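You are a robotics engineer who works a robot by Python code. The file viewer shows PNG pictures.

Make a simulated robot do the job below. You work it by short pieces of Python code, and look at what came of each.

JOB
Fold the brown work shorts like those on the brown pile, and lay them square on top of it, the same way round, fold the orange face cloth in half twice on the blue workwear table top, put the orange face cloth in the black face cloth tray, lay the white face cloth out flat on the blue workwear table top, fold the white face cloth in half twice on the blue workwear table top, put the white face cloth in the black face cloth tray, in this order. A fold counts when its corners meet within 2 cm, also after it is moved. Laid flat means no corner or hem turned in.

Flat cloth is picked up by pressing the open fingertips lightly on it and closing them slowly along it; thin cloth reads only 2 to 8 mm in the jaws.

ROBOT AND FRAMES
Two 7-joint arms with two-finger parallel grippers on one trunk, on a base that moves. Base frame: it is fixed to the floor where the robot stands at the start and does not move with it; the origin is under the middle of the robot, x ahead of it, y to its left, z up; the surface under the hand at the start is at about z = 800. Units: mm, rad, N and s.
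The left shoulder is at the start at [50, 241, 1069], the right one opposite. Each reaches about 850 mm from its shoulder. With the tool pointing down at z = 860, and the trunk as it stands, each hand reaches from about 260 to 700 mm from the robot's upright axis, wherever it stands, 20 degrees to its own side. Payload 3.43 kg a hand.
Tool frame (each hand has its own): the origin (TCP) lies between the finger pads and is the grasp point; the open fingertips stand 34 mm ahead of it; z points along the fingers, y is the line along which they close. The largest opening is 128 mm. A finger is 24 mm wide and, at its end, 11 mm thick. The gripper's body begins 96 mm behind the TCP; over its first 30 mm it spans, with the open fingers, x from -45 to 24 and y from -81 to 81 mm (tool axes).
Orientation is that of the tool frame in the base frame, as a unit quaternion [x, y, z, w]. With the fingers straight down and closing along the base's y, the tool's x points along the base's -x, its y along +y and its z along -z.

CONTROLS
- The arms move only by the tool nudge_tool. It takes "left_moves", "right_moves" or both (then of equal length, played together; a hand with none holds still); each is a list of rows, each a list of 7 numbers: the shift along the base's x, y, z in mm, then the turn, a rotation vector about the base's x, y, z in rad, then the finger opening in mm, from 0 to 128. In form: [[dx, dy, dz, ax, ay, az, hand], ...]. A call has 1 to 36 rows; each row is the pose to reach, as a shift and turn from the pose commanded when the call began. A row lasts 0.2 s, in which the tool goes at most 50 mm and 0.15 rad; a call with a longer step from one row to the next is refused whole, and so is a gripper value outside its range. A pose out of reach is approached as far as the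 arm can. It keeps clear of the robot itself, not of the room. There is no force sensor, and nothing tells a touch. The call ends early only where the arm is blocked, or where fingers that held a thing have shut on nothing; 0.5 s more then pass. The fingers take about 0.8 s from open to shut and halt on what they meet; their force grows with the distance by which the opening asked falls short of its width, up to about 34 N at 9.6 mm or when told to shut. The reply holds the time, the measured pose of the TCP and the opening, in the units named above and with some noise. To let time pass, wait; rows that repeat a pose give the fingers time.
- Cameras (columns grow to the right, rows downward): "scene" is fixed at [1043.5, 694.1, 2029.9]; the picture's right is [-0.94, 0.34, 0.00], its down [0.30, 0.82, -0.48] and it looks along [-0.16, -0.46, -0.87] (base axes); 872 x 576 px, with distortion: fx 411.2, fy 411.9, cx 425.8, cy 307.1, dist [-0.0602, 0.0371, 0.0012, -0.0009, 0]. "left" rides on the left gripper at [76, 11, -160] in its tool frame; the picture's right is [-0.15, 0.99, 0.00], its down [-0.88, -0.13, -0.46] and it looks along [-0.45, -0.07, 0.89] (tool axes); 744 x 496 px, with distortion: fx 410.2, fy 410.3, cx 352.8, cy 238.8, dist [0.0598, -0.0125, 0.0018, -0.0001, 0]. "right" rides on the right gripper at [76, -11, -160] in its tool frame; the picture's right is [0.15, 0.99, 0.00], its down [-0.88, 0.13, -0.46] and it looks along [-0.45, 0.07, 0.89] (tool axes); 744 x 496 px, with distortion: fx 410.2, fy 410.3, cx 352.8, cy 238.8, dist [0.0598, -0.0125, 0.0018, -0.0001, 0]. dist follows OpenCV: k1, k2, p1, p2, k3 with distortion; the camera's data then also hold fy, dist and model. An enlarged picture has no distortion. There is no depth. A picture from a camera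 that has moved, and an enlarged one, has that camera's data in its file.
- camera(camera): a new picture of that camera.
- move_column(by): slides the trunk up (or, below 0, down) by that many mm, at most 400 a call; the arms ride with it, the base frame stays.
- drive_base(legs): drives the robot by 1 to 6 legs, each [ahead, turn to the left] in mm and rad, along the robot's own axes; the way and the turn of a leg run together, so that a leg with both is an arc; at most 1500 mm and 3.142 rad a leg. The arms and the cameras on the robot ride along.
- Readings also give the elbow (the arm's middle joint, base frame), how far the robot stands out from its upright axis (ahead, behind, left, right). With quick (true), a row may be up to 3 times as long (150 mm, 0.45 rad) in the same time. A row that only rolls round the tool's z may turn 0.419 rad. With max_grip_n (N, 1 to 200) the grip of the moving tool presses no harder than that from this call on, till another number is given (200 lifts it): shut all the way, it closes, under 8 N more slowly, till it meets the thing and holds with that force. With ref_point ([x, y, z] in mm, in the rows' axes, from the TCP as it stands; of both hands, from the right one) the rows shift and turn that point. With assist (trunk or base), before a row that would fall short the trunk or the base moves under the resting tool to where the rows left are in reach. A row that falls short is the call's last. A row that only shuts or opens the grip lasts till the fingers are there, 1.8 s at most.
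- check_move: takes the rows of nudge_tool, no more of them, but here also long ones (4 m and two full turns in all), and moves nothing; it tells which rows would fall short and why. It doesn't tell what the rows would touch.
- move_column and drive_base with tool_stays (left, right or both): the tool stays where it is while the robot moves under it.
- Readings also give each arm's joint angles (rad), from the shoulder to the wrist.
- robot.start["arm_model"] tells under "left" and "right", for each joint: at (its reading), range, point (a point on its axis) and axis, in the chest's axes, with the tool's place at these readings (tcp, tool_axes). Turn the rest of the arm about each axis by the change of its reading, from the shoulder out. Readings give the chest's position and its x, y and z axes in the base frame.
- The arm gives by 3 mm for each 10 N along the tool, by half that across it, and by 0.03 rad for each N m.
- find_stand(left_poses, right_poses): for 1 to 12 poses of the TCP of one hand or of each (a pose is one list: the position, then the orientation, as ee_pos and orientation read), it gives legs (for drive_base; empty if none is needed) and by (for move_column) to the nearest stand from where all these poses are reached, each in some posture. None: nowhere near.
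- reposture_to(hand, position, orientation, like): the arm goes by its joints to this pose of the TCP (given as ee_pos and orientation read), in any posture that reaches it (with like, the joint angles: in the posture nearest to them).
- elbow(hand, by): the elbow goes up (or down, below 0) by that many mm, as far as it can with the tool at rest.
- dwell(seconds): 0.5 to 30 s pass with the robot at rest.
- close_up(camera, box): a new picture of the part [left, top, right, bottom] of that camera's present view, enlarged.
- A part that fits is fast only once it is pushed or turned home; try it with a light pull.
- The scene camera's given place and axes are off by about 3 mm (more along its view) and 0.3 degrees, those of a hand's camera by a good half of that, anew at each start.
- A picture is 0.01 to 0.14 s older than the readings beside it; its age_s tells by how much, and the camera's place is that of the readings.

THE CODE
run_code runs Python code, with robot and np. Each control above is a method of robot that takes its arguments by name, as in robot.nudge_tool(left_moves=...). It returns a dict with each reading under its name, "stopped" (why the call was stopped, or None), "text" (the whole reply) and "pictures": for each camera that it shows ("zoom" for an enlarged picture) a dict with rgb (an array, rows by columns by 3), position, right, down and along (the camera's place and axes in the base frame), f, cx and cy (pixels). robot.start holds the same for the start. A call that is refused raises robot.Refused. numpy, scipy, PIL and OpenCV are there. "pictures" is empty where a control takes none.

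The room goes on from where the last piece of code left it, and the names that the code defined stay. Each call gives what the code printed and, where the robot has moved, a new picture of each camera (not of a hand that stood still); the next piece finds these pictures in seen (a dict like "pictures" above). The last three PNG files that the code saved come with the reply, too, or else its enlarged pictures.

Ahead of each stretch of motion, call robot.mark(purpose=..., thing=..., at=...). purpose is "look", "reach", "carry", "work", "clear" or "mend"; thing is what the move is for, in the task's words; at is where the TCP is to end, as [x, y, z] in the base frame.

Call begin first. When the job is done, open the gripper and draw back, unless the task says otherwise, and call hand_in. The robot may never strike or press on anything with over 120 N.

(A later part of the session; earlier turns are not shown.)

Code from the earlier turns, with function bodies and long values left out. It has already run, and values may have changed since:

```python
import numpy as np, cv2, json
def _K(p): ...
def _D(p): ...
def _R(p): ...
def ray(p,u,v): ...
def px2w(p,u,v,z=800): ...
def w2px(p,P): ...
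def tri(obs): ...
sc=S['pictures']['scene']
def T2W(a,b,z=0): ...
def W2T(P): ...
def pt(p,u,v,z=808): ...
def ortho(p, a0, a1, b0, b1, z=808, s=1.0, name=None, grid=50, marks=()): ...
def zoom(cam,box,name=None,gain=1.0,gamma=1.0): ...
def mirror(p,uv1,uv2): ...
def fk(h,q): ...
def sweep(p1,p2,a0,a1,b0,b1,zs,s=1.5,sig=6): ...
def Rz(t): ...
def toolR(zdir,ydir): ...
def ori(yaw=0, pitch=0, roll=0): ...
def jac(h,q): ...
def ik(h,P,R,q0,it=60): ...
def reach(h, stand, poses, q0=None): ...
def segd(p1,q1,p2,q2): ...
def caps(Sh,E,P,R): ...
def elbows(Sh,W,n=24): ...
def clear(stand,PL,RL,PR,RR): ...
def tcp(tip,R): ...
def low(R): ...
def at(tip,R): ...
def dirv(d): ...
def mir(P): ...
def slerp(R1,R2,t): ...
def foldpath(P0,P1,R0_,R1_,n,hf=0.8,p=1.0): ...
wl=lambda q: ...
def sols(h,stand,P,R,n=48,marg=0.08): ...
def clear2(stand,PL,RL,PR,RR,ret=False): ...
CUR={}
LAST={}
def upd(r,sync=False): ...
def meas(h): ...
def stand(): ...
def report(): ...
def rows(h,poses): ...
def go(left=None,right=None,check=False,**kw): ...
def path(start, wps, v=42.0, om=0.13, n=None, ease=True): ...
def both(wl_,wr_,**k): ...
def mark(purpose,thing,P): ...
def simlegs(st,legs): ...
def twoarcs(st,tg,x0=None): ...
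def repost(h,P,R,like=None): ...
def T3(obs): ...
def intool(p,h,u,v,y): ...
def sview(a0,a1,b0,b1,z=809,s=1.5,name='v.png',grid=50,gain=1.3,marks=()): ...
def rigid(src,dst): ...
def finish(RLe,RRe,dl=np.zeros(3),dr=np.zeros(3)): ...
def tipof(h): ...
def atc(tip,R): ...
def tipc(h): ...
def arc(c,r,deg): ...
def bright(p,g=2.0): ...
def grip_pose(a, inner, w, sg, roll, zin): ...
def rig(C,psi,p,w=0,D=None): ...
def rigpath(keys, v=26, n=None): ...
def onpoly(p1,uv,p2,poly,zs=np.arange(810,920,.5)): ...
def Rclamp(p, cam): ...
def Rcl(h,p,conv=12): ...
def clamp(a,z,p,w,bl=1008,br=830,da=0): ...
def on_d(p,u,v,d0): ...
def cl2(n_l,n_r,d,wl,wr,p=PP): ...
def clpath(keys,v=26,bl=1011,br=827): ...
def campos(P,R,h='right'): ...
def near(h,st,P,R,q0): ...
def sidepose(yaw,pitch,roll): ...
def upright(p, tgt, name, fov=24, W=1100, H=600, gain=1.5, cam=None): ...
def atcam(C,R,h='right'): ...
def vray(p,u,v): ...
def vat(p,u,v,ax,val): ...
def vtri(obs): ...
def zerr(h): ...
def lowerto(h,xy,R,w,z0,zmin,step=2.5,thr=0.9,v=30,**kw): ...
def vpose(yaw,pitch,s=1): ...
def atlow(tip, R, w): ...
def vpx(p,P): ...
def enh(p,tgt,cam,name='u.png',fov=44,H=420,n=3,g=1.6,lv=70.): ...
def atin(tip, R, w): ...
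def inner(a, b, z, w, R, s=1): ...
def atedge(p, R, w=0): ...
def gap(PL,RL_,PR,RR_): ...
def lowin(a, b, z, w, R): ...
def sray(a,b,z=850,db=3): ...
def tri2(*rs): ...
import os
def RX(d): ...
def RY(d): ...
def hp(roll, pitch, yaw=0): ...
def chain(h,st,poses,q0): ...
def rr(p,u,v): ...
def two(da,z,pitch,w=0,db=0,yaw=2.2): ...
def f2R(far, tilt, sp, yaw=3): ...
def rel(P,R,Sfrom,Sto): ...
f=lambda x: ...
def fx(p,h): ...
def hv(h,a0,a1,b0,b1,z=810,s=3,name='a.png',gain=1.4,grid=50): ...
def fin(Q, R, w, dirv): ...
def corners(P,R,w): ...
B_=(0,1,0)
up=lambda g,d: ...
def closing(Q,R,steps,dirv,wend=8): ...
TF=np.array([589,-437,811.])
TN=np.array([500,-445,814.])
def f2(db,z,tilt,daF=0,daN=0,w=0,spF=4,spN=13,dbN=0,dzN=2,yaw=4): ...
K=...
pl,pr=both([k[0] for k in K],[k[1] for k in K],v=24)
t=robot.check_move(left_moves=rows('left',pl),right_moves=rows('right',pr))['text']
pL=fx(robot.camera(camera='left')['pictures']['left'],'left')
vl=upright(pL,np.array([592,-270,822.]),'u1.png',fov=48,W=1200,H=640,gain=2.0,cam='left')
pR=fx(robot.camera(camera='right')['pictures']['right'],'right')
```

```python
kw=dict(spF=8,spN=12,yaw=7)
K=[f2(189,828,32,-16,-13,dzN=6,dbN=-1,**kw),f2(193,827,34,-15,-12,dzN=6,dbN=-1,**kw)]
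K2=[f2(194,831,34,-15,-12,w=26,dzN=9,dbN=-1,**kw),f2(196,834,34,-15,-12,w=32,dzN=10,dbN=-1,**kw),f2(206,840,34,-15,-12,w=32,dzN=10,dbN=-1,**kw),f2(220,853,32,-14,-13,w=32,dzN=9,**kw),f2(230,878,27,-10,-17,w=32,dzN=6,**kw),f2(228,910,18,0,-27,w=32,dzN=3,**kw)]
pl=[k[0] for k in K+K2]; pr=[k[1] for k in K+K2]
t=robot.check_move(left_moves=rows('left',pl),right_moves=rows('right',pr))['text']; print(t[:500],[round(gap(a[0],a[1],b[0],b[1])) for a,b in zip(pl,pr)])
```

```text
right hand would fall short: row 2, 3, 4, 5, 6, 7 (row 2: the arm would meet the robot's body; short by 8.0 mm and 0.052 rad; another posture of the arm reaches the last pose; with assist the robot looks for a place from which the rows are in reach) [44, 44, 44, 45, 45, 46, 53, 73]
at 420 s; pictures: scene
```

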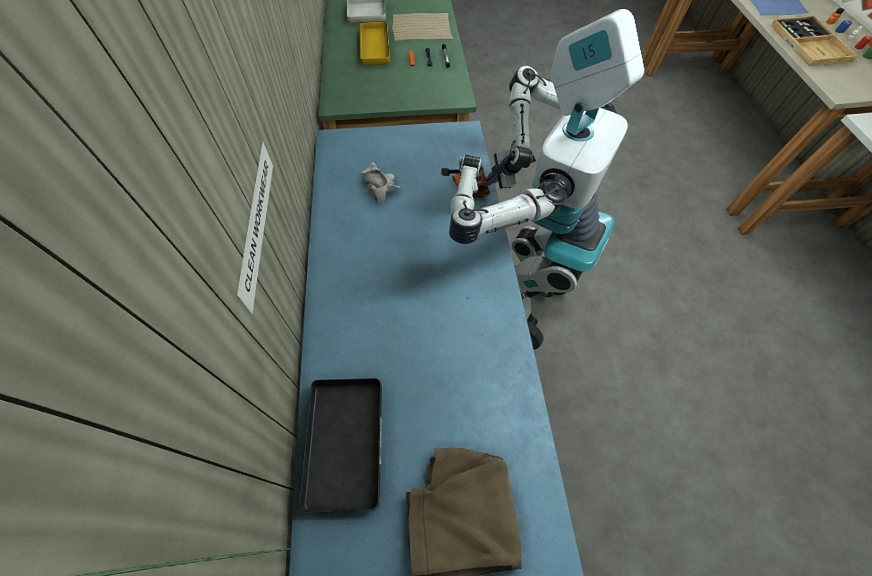

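```python
kw=dict(spF=10,spN=10,yaw=7)
K=[f2(189,828,29,-16,-13,dzN=6,dbN=-1,**kw),f2(193,827,28,-15,-12,dzN=6,dbN=-1,**kw)]
K2=[f2(194,830,28,-15,-12,w=26,dzN=9,dbN=-1,**kw),f2(196,833,28,-15,-12,w=32,dzN=10,dbN=-1,**kw),f2(207,838,26,-15,-12,w=32,dzN=10,dbN=-1,**kw),f2(220,850,23,-14,-13,w=32,dzN=9,**kw),f2(228,876,19,-8,-14,w=32,dzN=6,**kw),f2(224,908,13,4,-20,w=32,dzN=3,**kw)]
pl=[k[0] for k in K+K2]; pr=[k[1] for k in K+K2]
t=robot.check_move(left_moves=rows('left',pl),right_moves=rows('right',pr))['text']; print(t[:500],[round(gap(a[0],a[1],b[0],b[1])) for a,b in zip(pl,pr)])
if 'every row' in t:
    mark('work','orange face cloth',pl[1][0]); go(left=pl[:2],right=pr[:2])
    mark('clear','orange face cloth',pl[-1][0]); go(left=pl[2:],right=pr[2:],max_grip_n=200); report()
    zoom('left',[200,20,540,260],'a.png',gain=1.8); zoom('right',[200,60,540,300],'b.png',gain=1.6)
    v=upright(sc,np.array([530,-250,825.]),'u1.png',fov=8,W=1000,H=700,gain=1.2,cam='scene')
```

```text
every row is in reach [43, 43, 44, 44, 44, 46, 52, 70]
stopped: None | stand [ 184.3 -111.8  -36.6 1065.8] t 422.3
left tip [ 605.4 -211.7  905.9] err [ 0.6  0.3 -0. ] rot [-0.001  0.001  0.002] w 31.9 q [ 2.06  0.98 -1.81  2.07 -1.13  1.34  1.79]
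right tip [ 467.8 -222.6  909.3] err [-0.5  0.3  0.4] rot [-0.    -0.005  0.005] w 32.3 q [ 1.89 -0.12 -1.43  1.87  1.66 -1.72  1.21]
at 422 s; pictures: scene, right, left, a.png, b.png, u1.png
```

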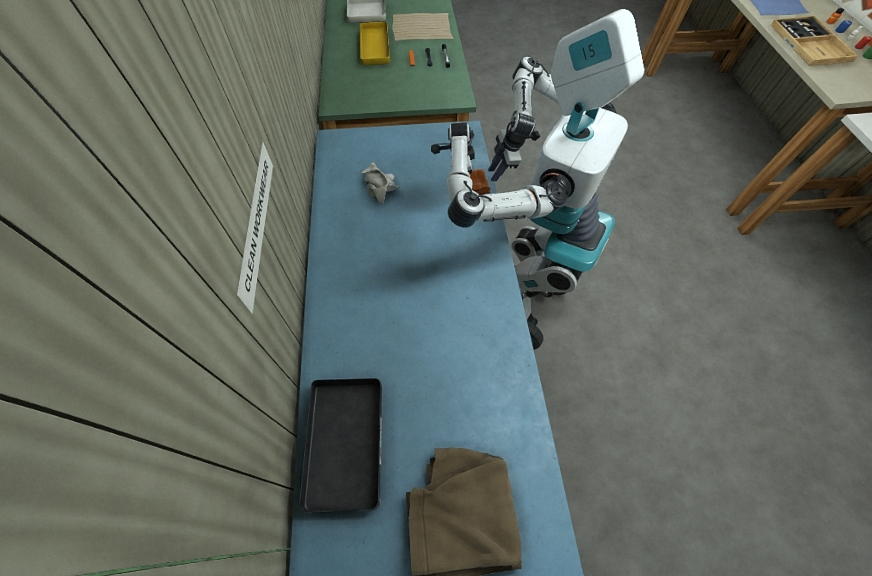

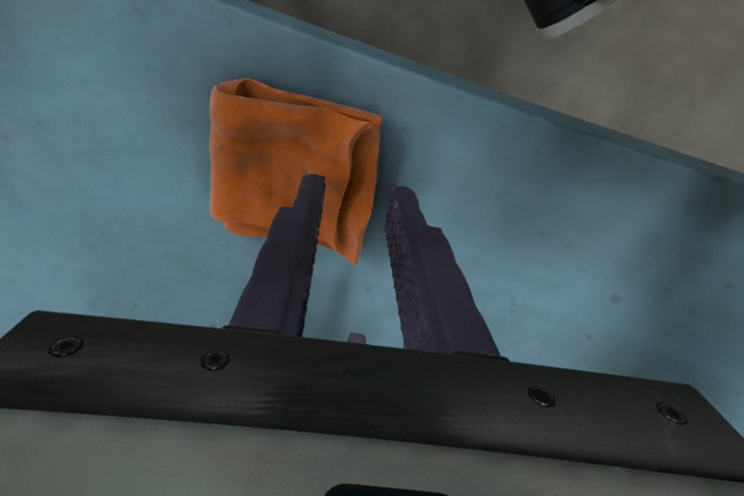

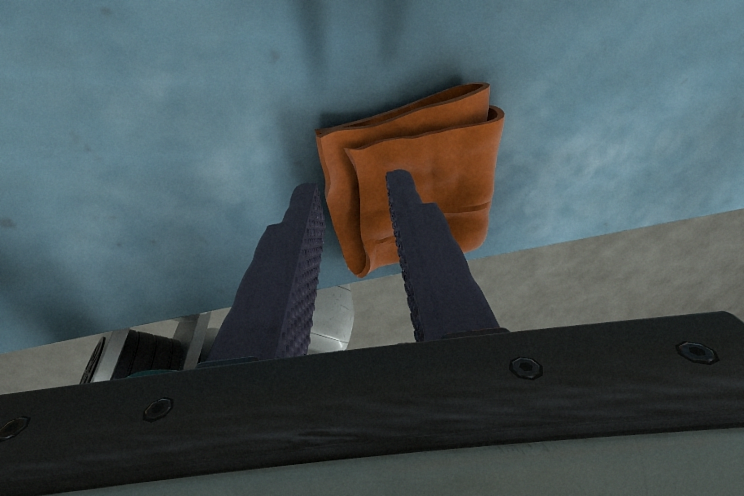

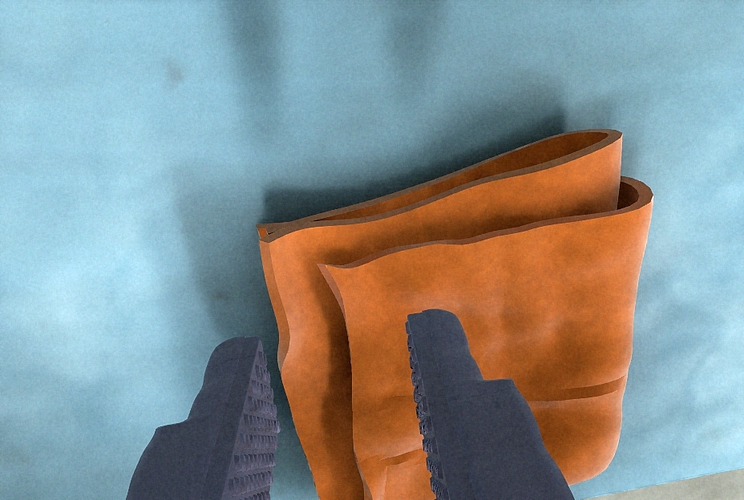

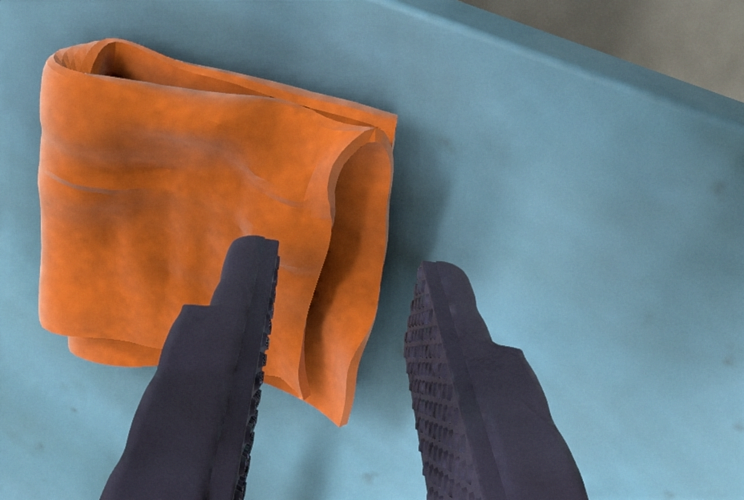

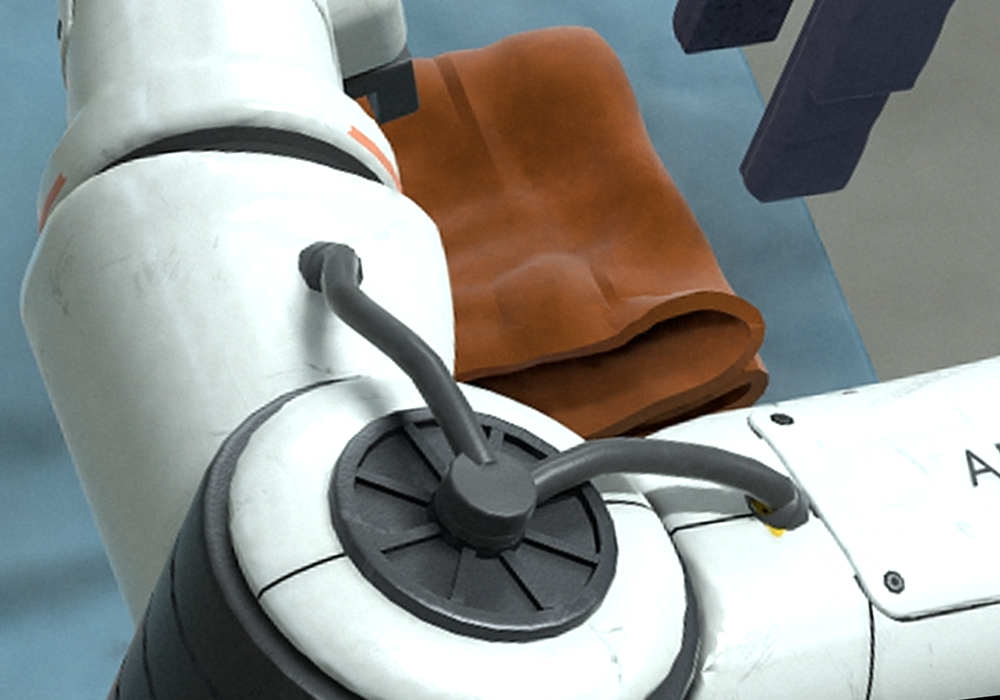

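```python
zl=fx(zoom('left',[300,110,390,170],'a.png',gain=2.0),'left'); zr=fx(zoom('right',[300,215,390,275],'b.png',gain=1.9),'right')
pL=fx(seen['left'],'left'); pR=fx(seen['right'],'right')
print('L1',tri2(rr(pL,345.3,149),rr(pR,339.5,254)))
print('L2',tri2(rr(pL,318,136),rr(pR,357,264)))
print('L4',pt(pL,316,129.5,806))
print('crease top',tri2(rr(pL,364,277),rr(pR,371,121)))
hv('left',430,650,-400,-180,z=825,name='c.png')
```

```text
L1 (array([ 585.5, -225.5,  831. ]), [2.1, 2.1])
L2 (array([ 594. , -209.1,  824.8]), [2.1, 2.1])
L4 [ 591.5 -213.1  806. ]
crease top (array([ 470.5, -235.9,  829.1]), [4.0, 4.0])
at 422 s; pictures: a.png, b.png, c.png
```

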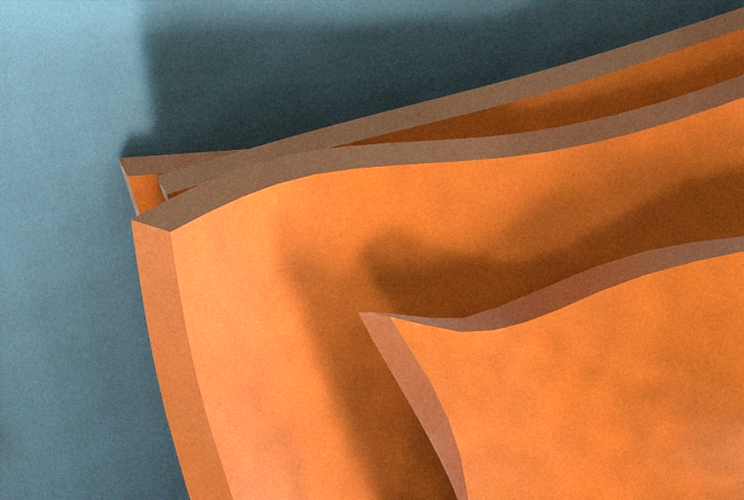

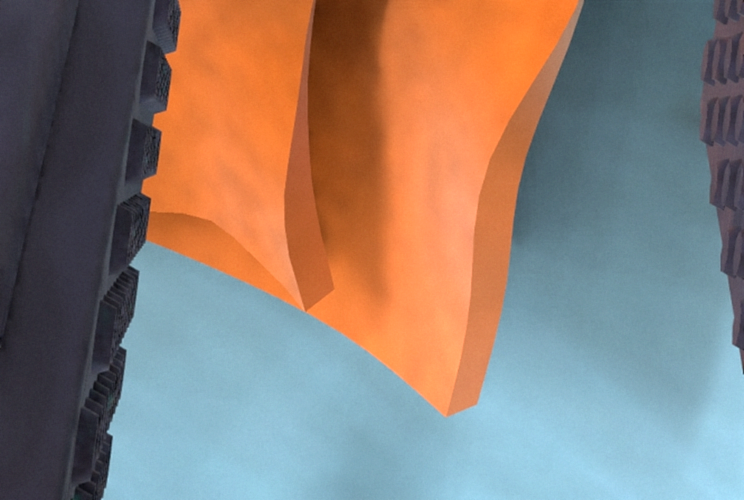

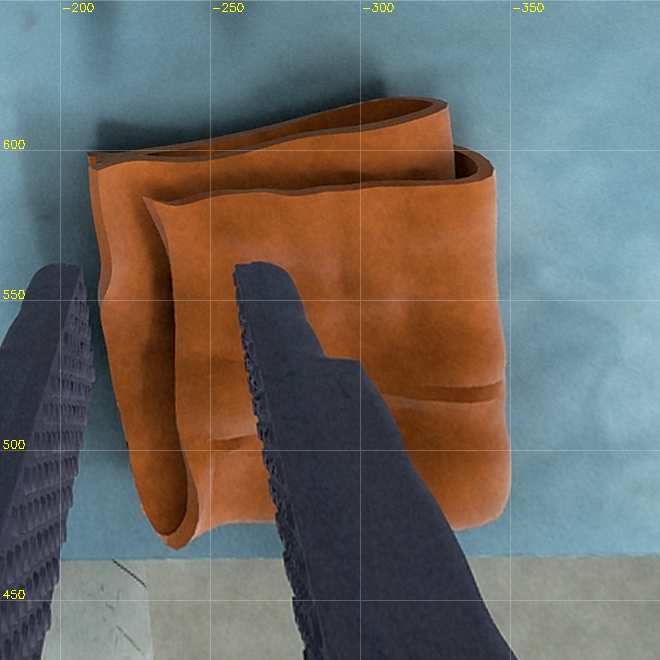

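```python
def lowc(p,R,w):
    # pose that puts the lowest finger edge (its middle) at p
    c=corners(np.zeros(3),R,w); m=c.reshape(4,2,3).mean(1); i=np.argmin(m[:,2]); return (np.array(p,float)-m[i],R,w)
RS=f2R(True,-14,0,yaw=3)
st=stand()
def fromrob(ah,lat,z,st=None):
    st=stand() if st is None else st; return np.r_[st[:2]+(Rz(np.radians(st[2]))@[ah,lat,0])[:2],z]
RRn=Rz(np.radians(st[2]))@hp(60,15)
pl,pr=both([lowc((566,-262,860),RS,40),lowc((561,-264,823),RS,40)],[(atc(fromrob(440,-130,950),slerp(CUR['right'][1],RRn,.7)),slerp(CUR['right'][1],RRn,.7),45),(atc(fromrob(470,-260,965),RRn),RRn,50)],v=40)
pl2=[lowc((561,-264,821),RS,40),lowc((563.5,-259,820.5),RS,40),lowc((566,-254.5,820.5),RS,40),lowc((568,-251,820.5),RS,40)]
pl+=pl2
t=robot.check_move(left_moves=rows('left',pl),right_moves=rows('right',pr+[pr[-1]]*4))['text']; print(len(pl),t[:500],[round(gap(a[0],a[1],b[0],b[1])) for a,b in zip(pl,pr)])
if 'every row' in t:
    mark('work','orange face cloth',pl[-1][0]); go(left=pl,right=pr); report()
    hv('left',430,650,-400,-180,z=825,name='c.png',gain=1.8)
    v=upright(sc,np.array([530,-250,825.]),'u1.png',fov=8,W=1000,H=700,gain=1.2,cam='scene')
```

```text
16 every row is in reach [67, 65, 65, 67, 69, 76, 87, 101, 125, 156, 189, 219]
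stopped: None | stand [ 184.2 -111.9  -36.7 1065.5] t 425.9
left tip [ 566.8 -220.7  827.7] err [ 0.4  0.3 -0.3] rot [ 0.    -0.002 -0.001] w 39.1 q [ 1.98  0.45 -1.97  1.87 -1.18  1.5   1.97]
right tip [ 396.  -605.5  963.5] err [0.3 0.1 0.1] rot [-0.001  0.004 -0.002] w 49.4 q [ 1.8   0.97 -1.32  1.9   1.63 -1.79 -0.11]
at 426 s; pictures: scene, right, left, c.png, u1.png
```

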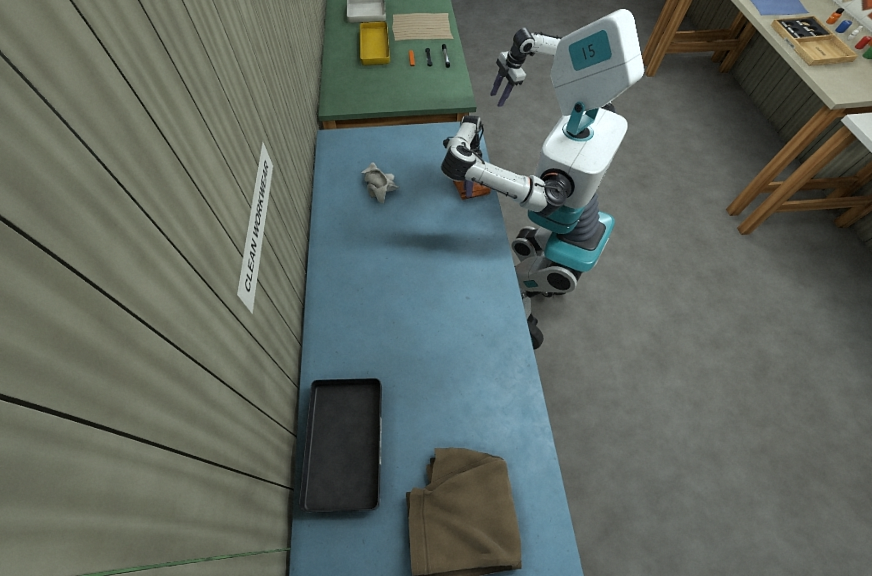

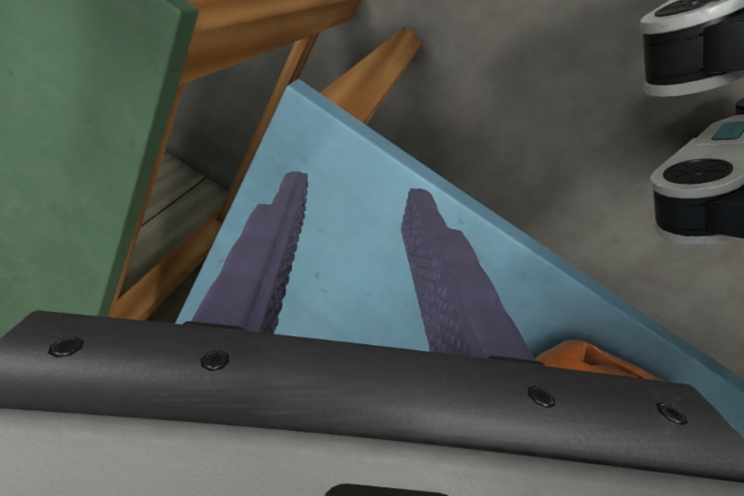

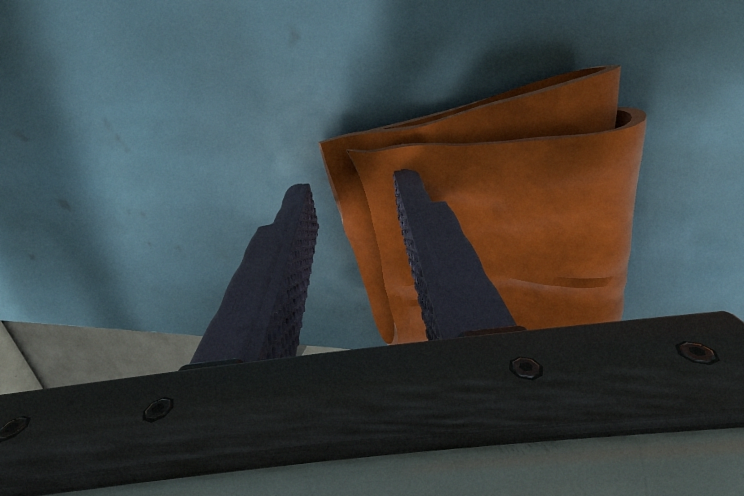

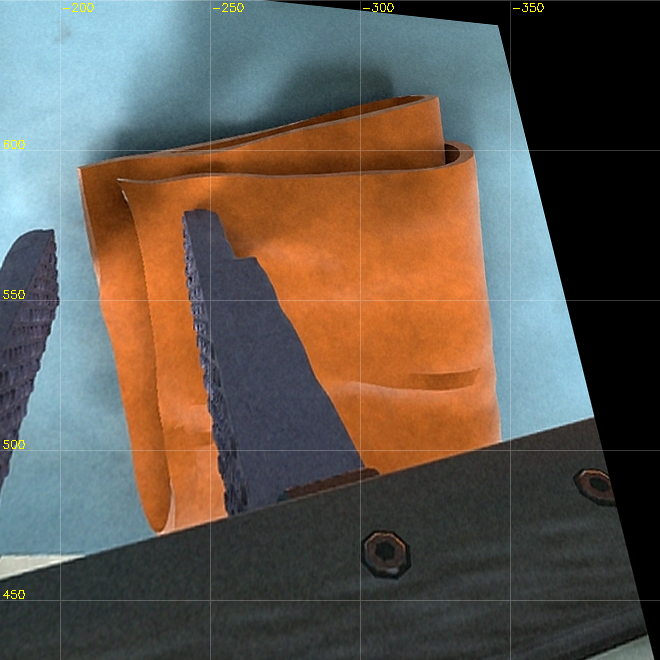

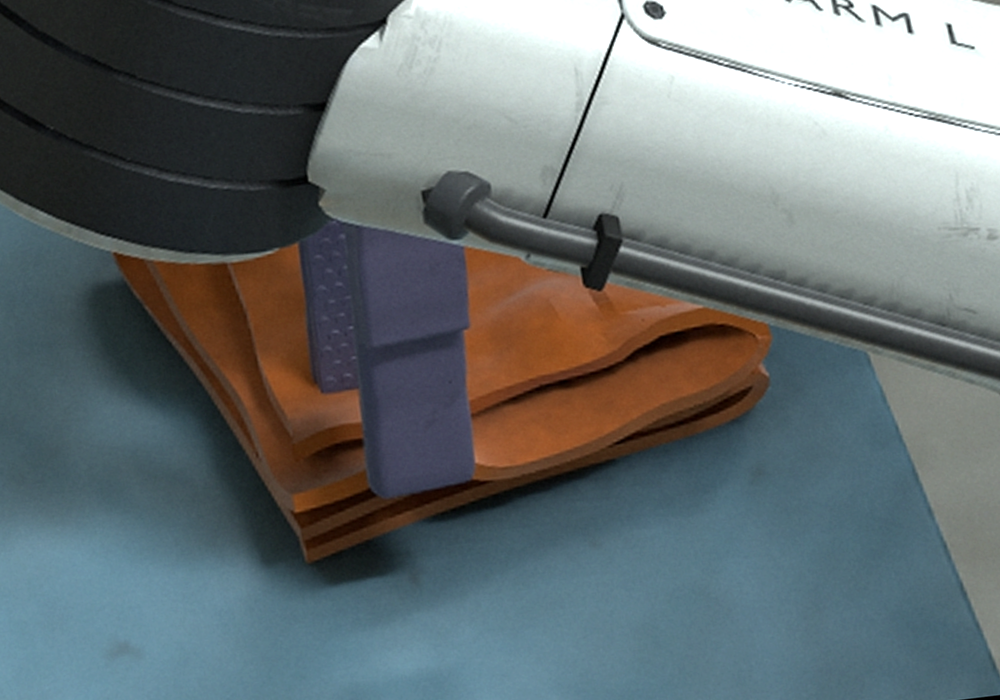

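```python
pl=[lowc((569,-247.5,820.5),RS,40),lowc((570,-244,820.5),RS,40),lowc((570,-244,824),RS,40),lowc((570,-244,842),RS,40)]
RG_=f2R(True,-20,0,yaw=5)
pl+=path(pl[-1],[fin((556,-260,880),RG_,46,B_),fin((548,-292,885),RG_,52,B_)],v=30)
t=robot.check_move(left_moves=rows('left',pl))['text']; print(len(pl),t[:500])
if 'every row' in t:
    mark('work','orange face cloth',pl[1][0]); go(left=pl); report()
    hv('left',430,650,-400,-180,z=825,name='c.png',gain=1.8)
    v=upright(sc,np.array([530,-250,825.]),'u1.png',fov=8,W=1000,H=700,gain=1.2,cam='scene')
```

```text
9 every row is in reach
stopped: None | stand [ 184.2 -111.9  -36.6 1065.5] t 428.1
left tip [ 550.  -317.   876.2] err [-0.1 -0.7  0. ] rot [ 0.003  0.004 -0.004] w 52.1 q [ 1.95  0.08 -1.9   1.33 -1.02  1.73  1.87]
right tip [ 396.1 -605.4  963.7] err [0.4 0.2 0.3] rot [-0.001  0.004 -0.002] w 49.4 q [ 1.8   0.97 -1.32  1.9   1.63 -1.79 -0.11]
at 428 s; pictures: scene, left, c.png, u1.png
```

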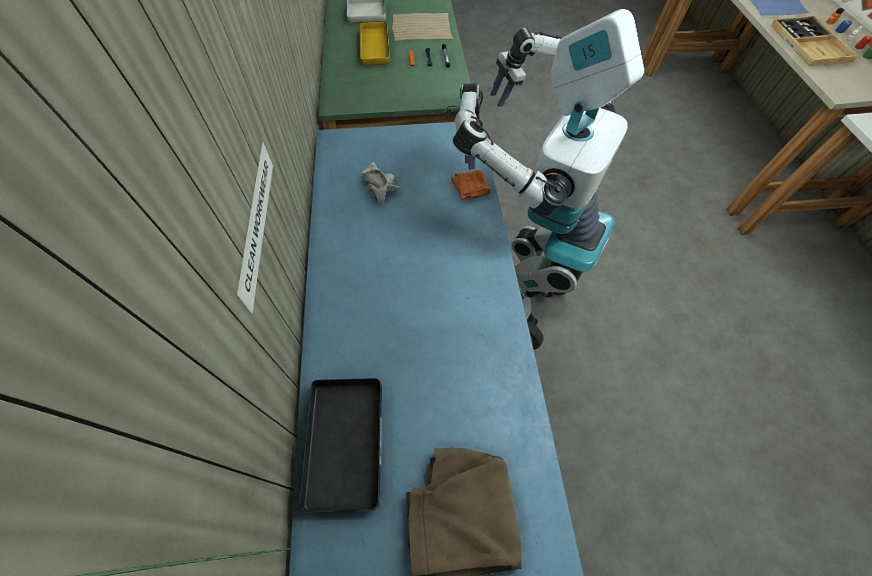

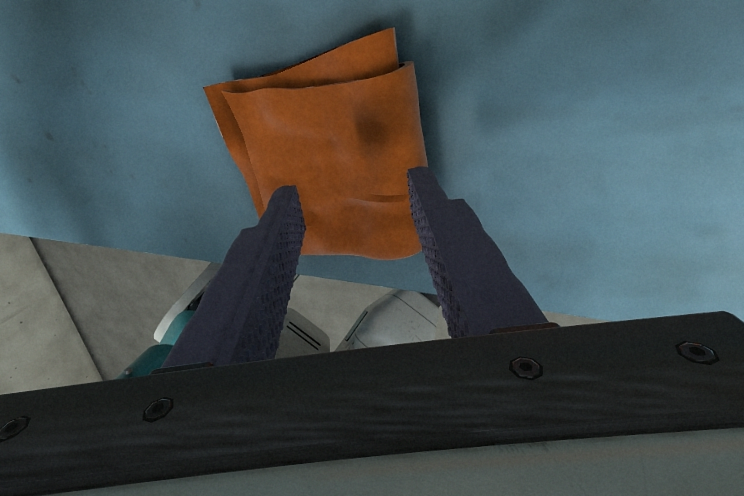

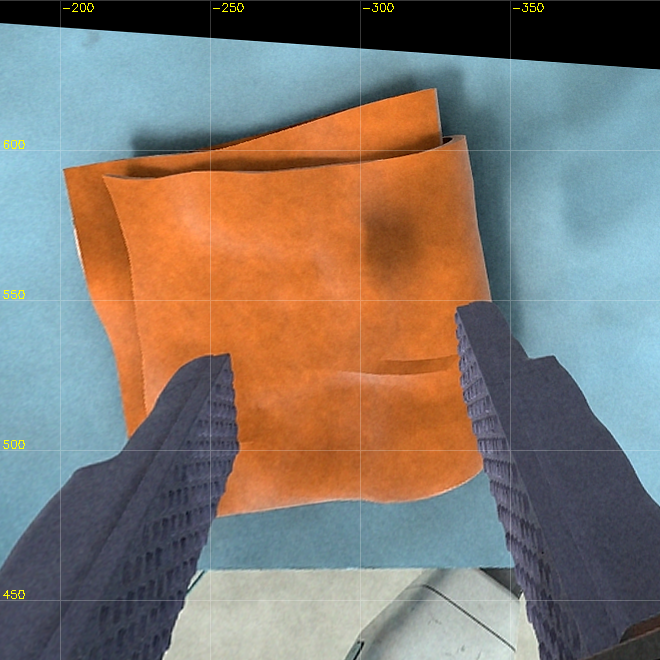

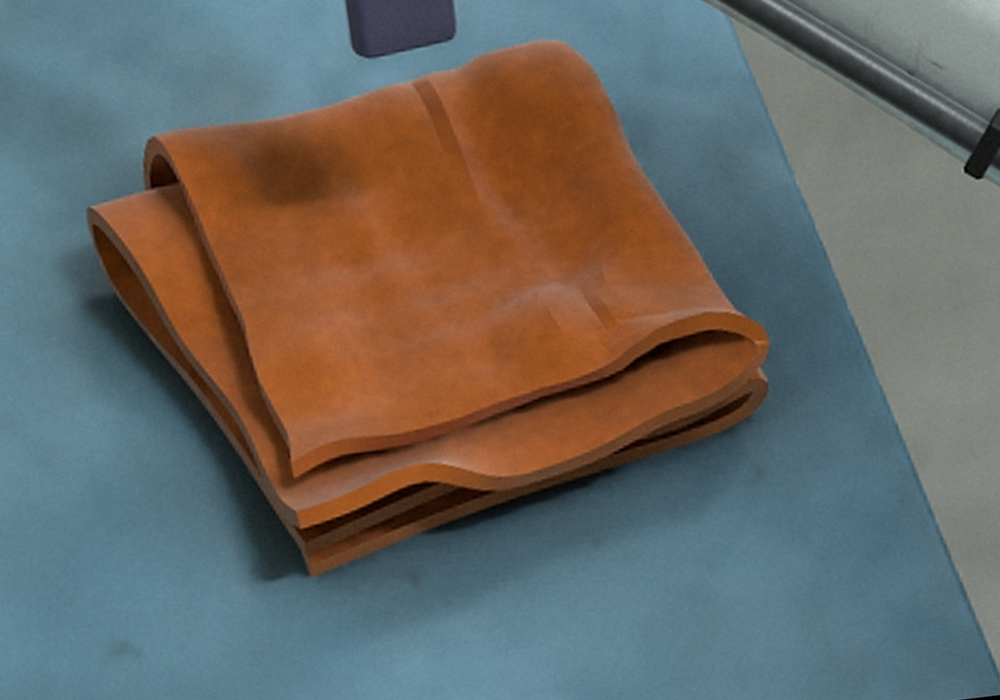

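```python
RG_=f2R(True,-15,0,yaw=5); QS=np.array([543,-299,817.5])
g=fin(QS,RG_,52,B_); print(corners(*g).round(1))
pl=path(CUR['left'],[up(g,(0,-1,25)),g],v=22)
mark('reach','orange face cloth',g[0]); go(left=pl); report()
zoom('left',[180,30,520,270],'a.png',gain=1.8)
```

```text
[[ 531.  -300.   817.5]
 [ 555.  -298.   817.5]
 [ 530.1 -289.5  820.3]
 [ 554.  -287.4  820.3]
 [ 535.4 -350.1  804. ]
 [ 559.3 -348.   804. ]
 [ 536.3 -360.7  801.2]
 [ 560.3 -358.6  801.2]]
stopped: None | stand [ 184.2 -111.9  -36.7 1065.6] t 429.4
left tip [ 545.5 -324.1  811.2] err [ 0.3 -0.1  0.4] rot [ 0.004  0.002 -0.005] w 51.9 q [ 1.86  0.11 -1.94  1.44 -1.13  1.54  1.93]
right tip [ 396.  -605.4  963.7] err [0.3 0.2 0.3] rot [-0.001  0.002 -0.002] w 49.4 q [ 1.8   0.97 -1.32  1.9   1.63 -1.79 -0.11]
at 429 s; pictures: scene, left, a.png
```

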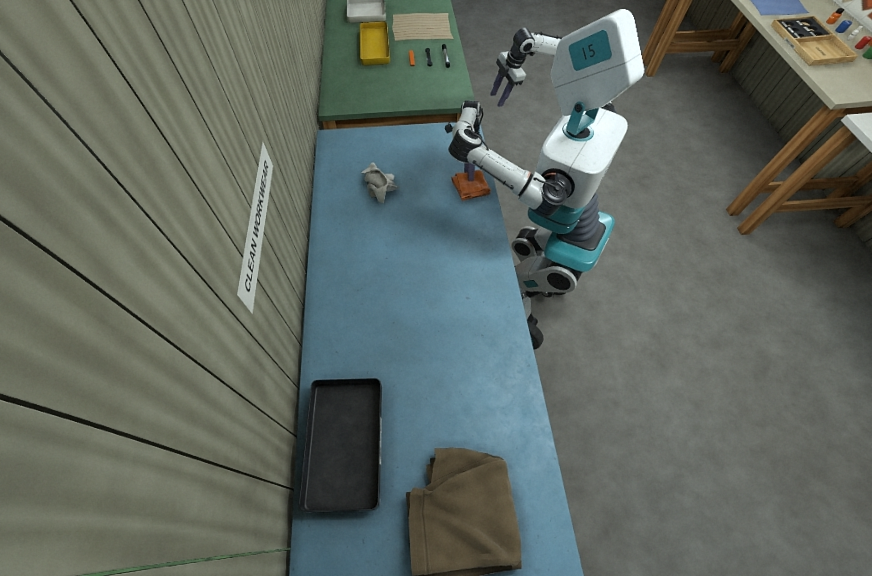

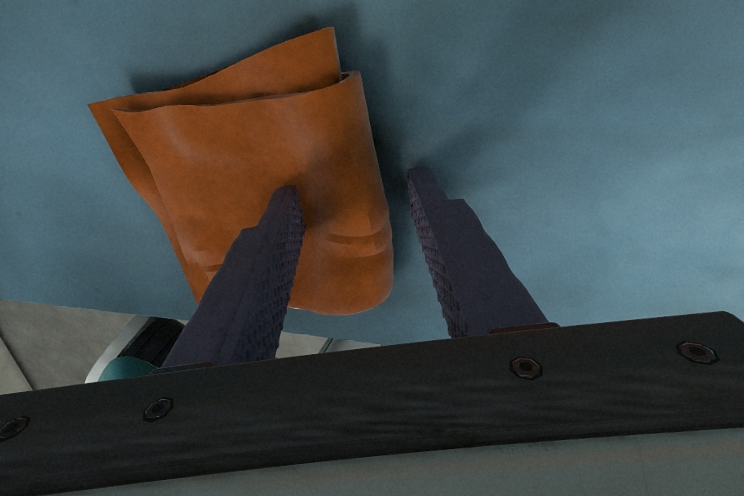

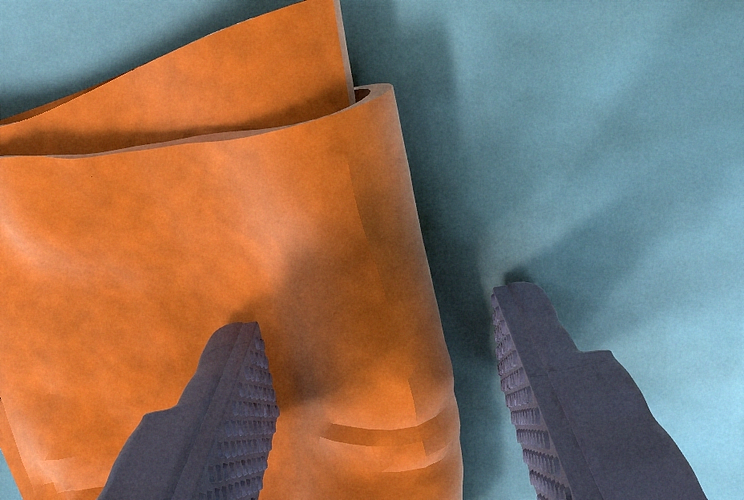

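```python
steps=[(44,-1.5),(36,-3),(28,-3.5),(20,-3.5),(0,-3),(0,-.7),(0,1.6)]
pl=closing(QS,RG_,steps,B_,wend=13)
mark('reach','orange face cloth',pl[-1][0]); go(left=pl,max_grip_n=18); report()
zoom('left',[180,30,520,270],'a.png',gain=1.8)
v=upright(sc,np.array([530,-270,825.]),'u1.png',fov=8,W=1000,H=700,gain=1.2,cam='scene')
```

```text
stopped: None | stand [ 184.2 -111.9  -36.7 1065.5] t 431.2
left tip [ 544.3 -305.4  818.1] err [ 0.8 -0.1  0.6] rot [ 0.    -0.001 -0.005] w 13.9 q [ 1.89  0.17 -1.94  1.54 -1.13  1.53  1.97]
right tip [ 396.1 -605.4  963.7] err [0.4 0.2 0.3] rot [-0.001  0.002 -0.002] w 49.4 q [ 1.8   0.97 -1.32  1.9   1.63 -1.79 -0.11]
at 431 s; pictures: scene, left, a.png, u1.png
```

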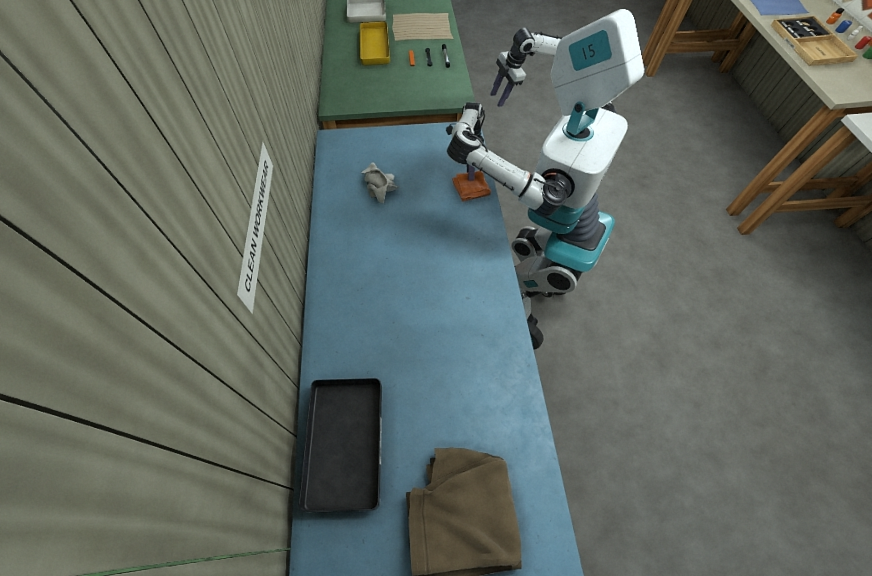

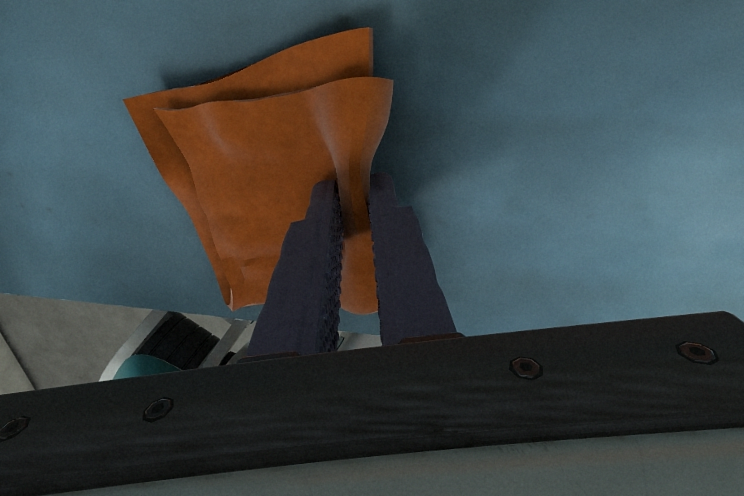

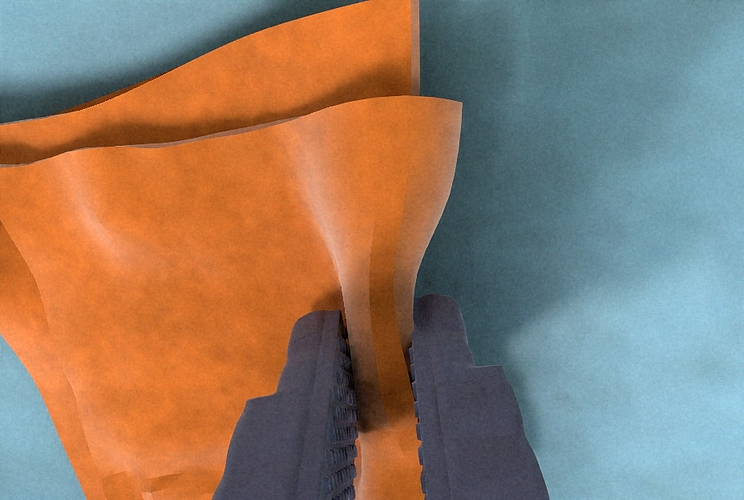

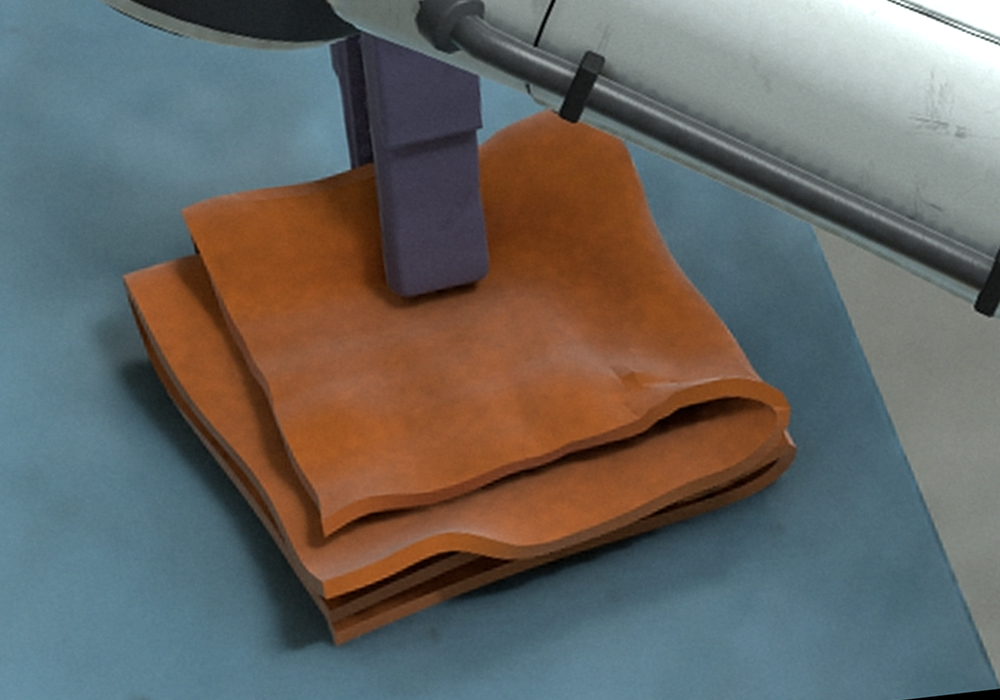

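```python
R1=f2R(True,-17,0,yaw=-5); R2=f2R(True,-22,0,yaw=-45); R3=f2R(True,-25,0,yaw=-90)
wp=[(atc([545,-285,870],RG_),RG_,0),(atc([555,-235,935],R1),R1,0),(atc([620,-190,965],R2),R2,0)]
pl=path(CUR['left'],wp,v=30,om=.12)
t=robot.check_move(left_moves=rows('left',pl))['text']; print(len(pl),t[:500])
if 'every row' in t:
    mark('carry','orange face cloth',pl[-1][0]); go(left=pl); report()
    v=upright(sc,np.array([620,-190,920.]),'u1.png',fov=10,W=1000,H=700,gain=1.4,cam='scene')
    zw=upright(sc,np.array([910,-320,830.]),'u2.png',fov=8,W=1100,H=800,gain=1.2,cam='scene')
    zoom('left',[200,60,520,300],'a.png',gain=1.8)
```

```text
13 every row is in reach
stopped: None | stand [ 184.3 -111.9  -36.7 1066.1] t 434.5
left tip [ 620.9 -190.3  965.5] err [ 0.9 -0.3  0.5] rot [ 0.002 -0.004  0.001] w 9.9 q [ 2.28  0.49 -1.92  1.88 -1.15  1.78  1.08]
right tip [ 396.2 -605.5  963.6] err [0.5 0.2 0.2] rot [-0.001  0.002 -0.002] w 49.4 q [ 1.8   0.97 -1.32  1.9   1.63 -1.79 -0.11]
at 435 s; pictures: scene, left, u1.png, u2.png, a.png
```

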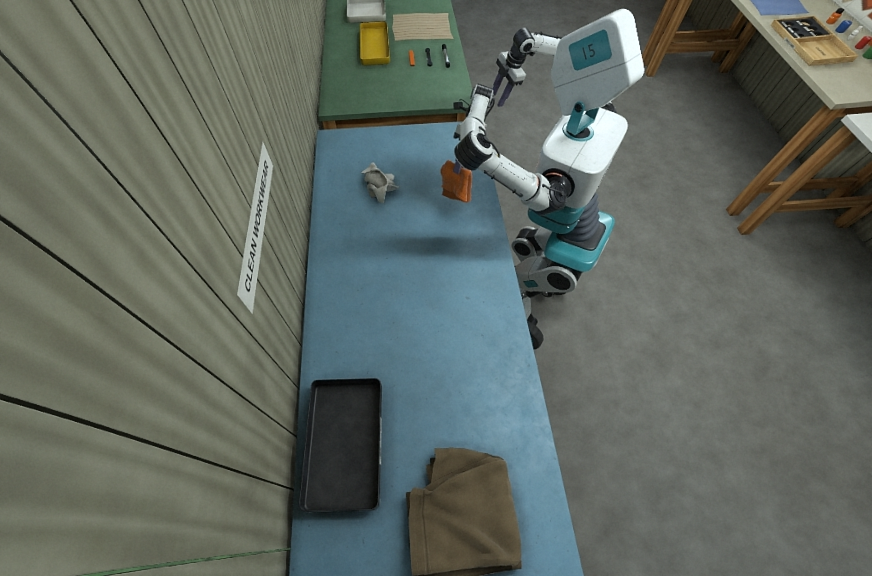

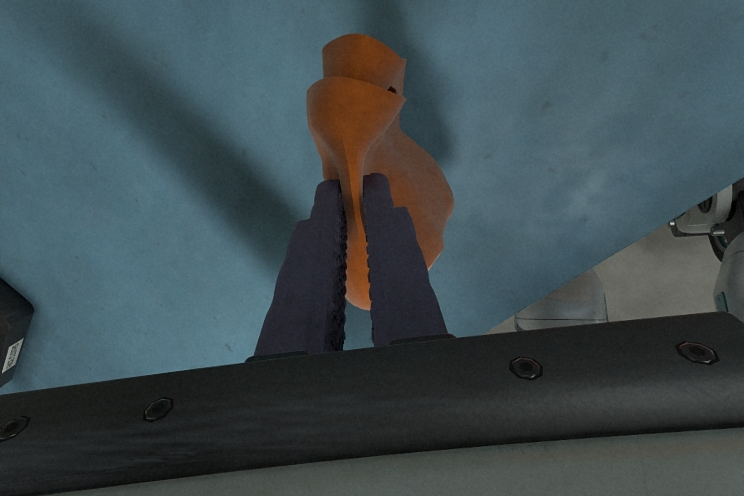

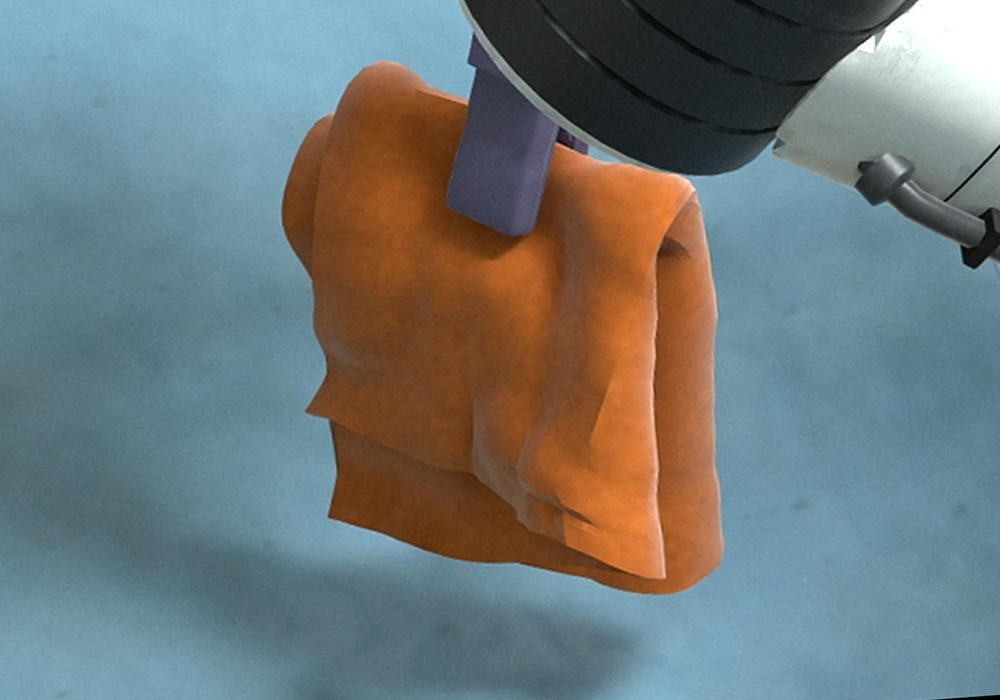

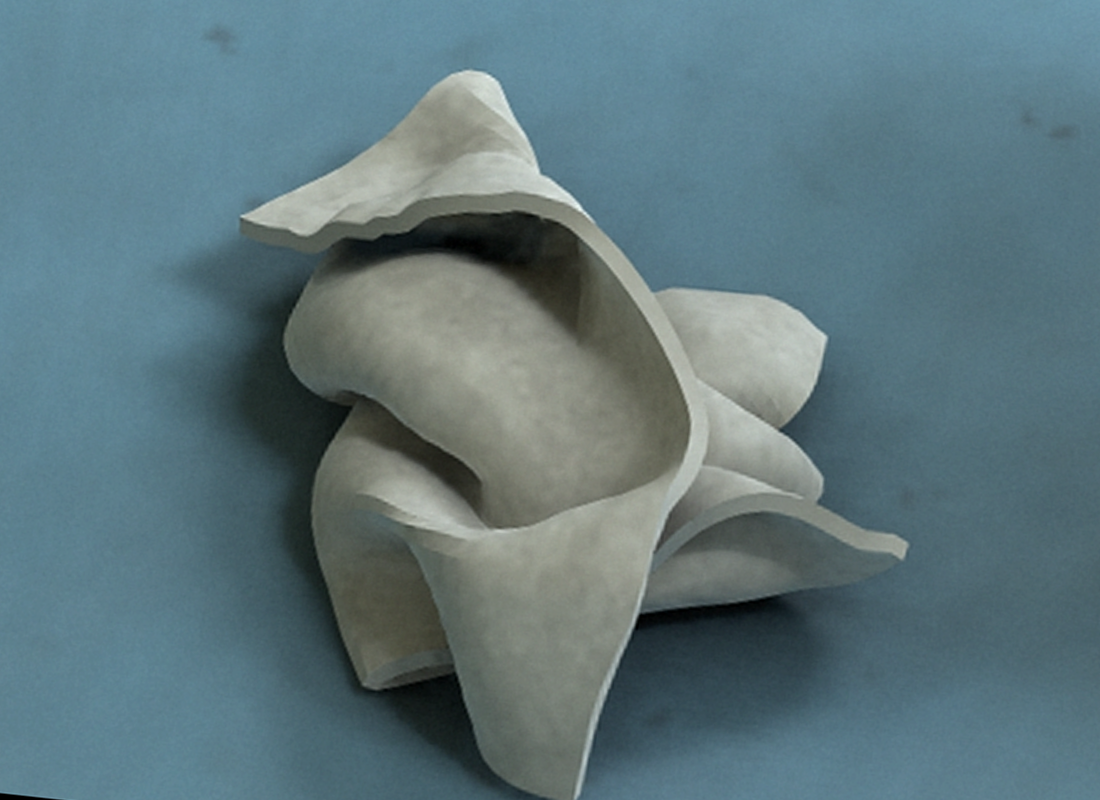

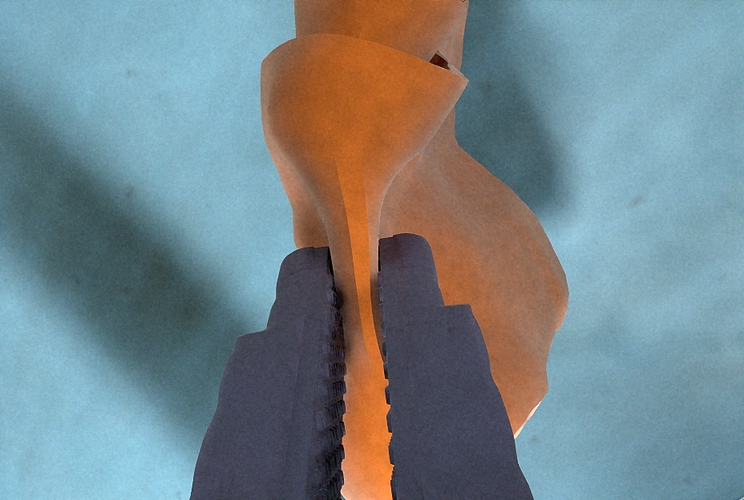

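```python
R3=f2R(True,-25,0,yaw=-90)
RWp=hp(0,42,0)
pl,pr=both([(atc([720,-90,1005],slerp(R2,R3,.5)),slerp(R2,R3,.5),0),(atc([790,60,1025],R3),R3,0)],[(atc([755,-310,885],RWp),RWp,50)],v=40,om=.13)
t=robot.check_move(left_moves=rows('left',pl),right_moves=rows('right',pr))['text']; print(len(pl),t[:600],[round(gap(a[0],a[1],b[0],b[1])) for a,b in zip(pl,pr)])
chain('right',stand(),[('pre',pr[-1][0],RWp),('grip',atc([850,-298,822],RWp),RWp),('grip50',atc([850,-298,822],hp(0,50)),hp(0,50))],np.array(LAST['right_joint angles']))
print(os.listdir('pics')[-6:], len(os.listdir('pics')))
```

```text
13 every row is in reach [235, 229, 225, 221, 220, 221, 224, 230, 237, 245, 254, 261, 268]
right pre [ 1.56 -0.01 -1.49  1.39  1.01 -1.13  0.86] elbow [ 343. -501. 1064.] wrist [ 390. -198. 1086.]
right grip [ 1.46 -0.39 -1.54  0.64  1.12 -0.87  0.52] elbow [ 384. -392. 1037.] wrist [ 485. -186. 1023.]
right grip50 [ 1.43 -0.27 -1.61  0.88  0.89 -0.77  0.79] elbow [ 374. -428. 1025.] wrist [ 459. -186.  996.]
['017_right.png', '344_right.json', '588_left.json', '501_left.png', '439_right.json', '123_zoom.png'] 1644
at 435 s; pictures: scene
```

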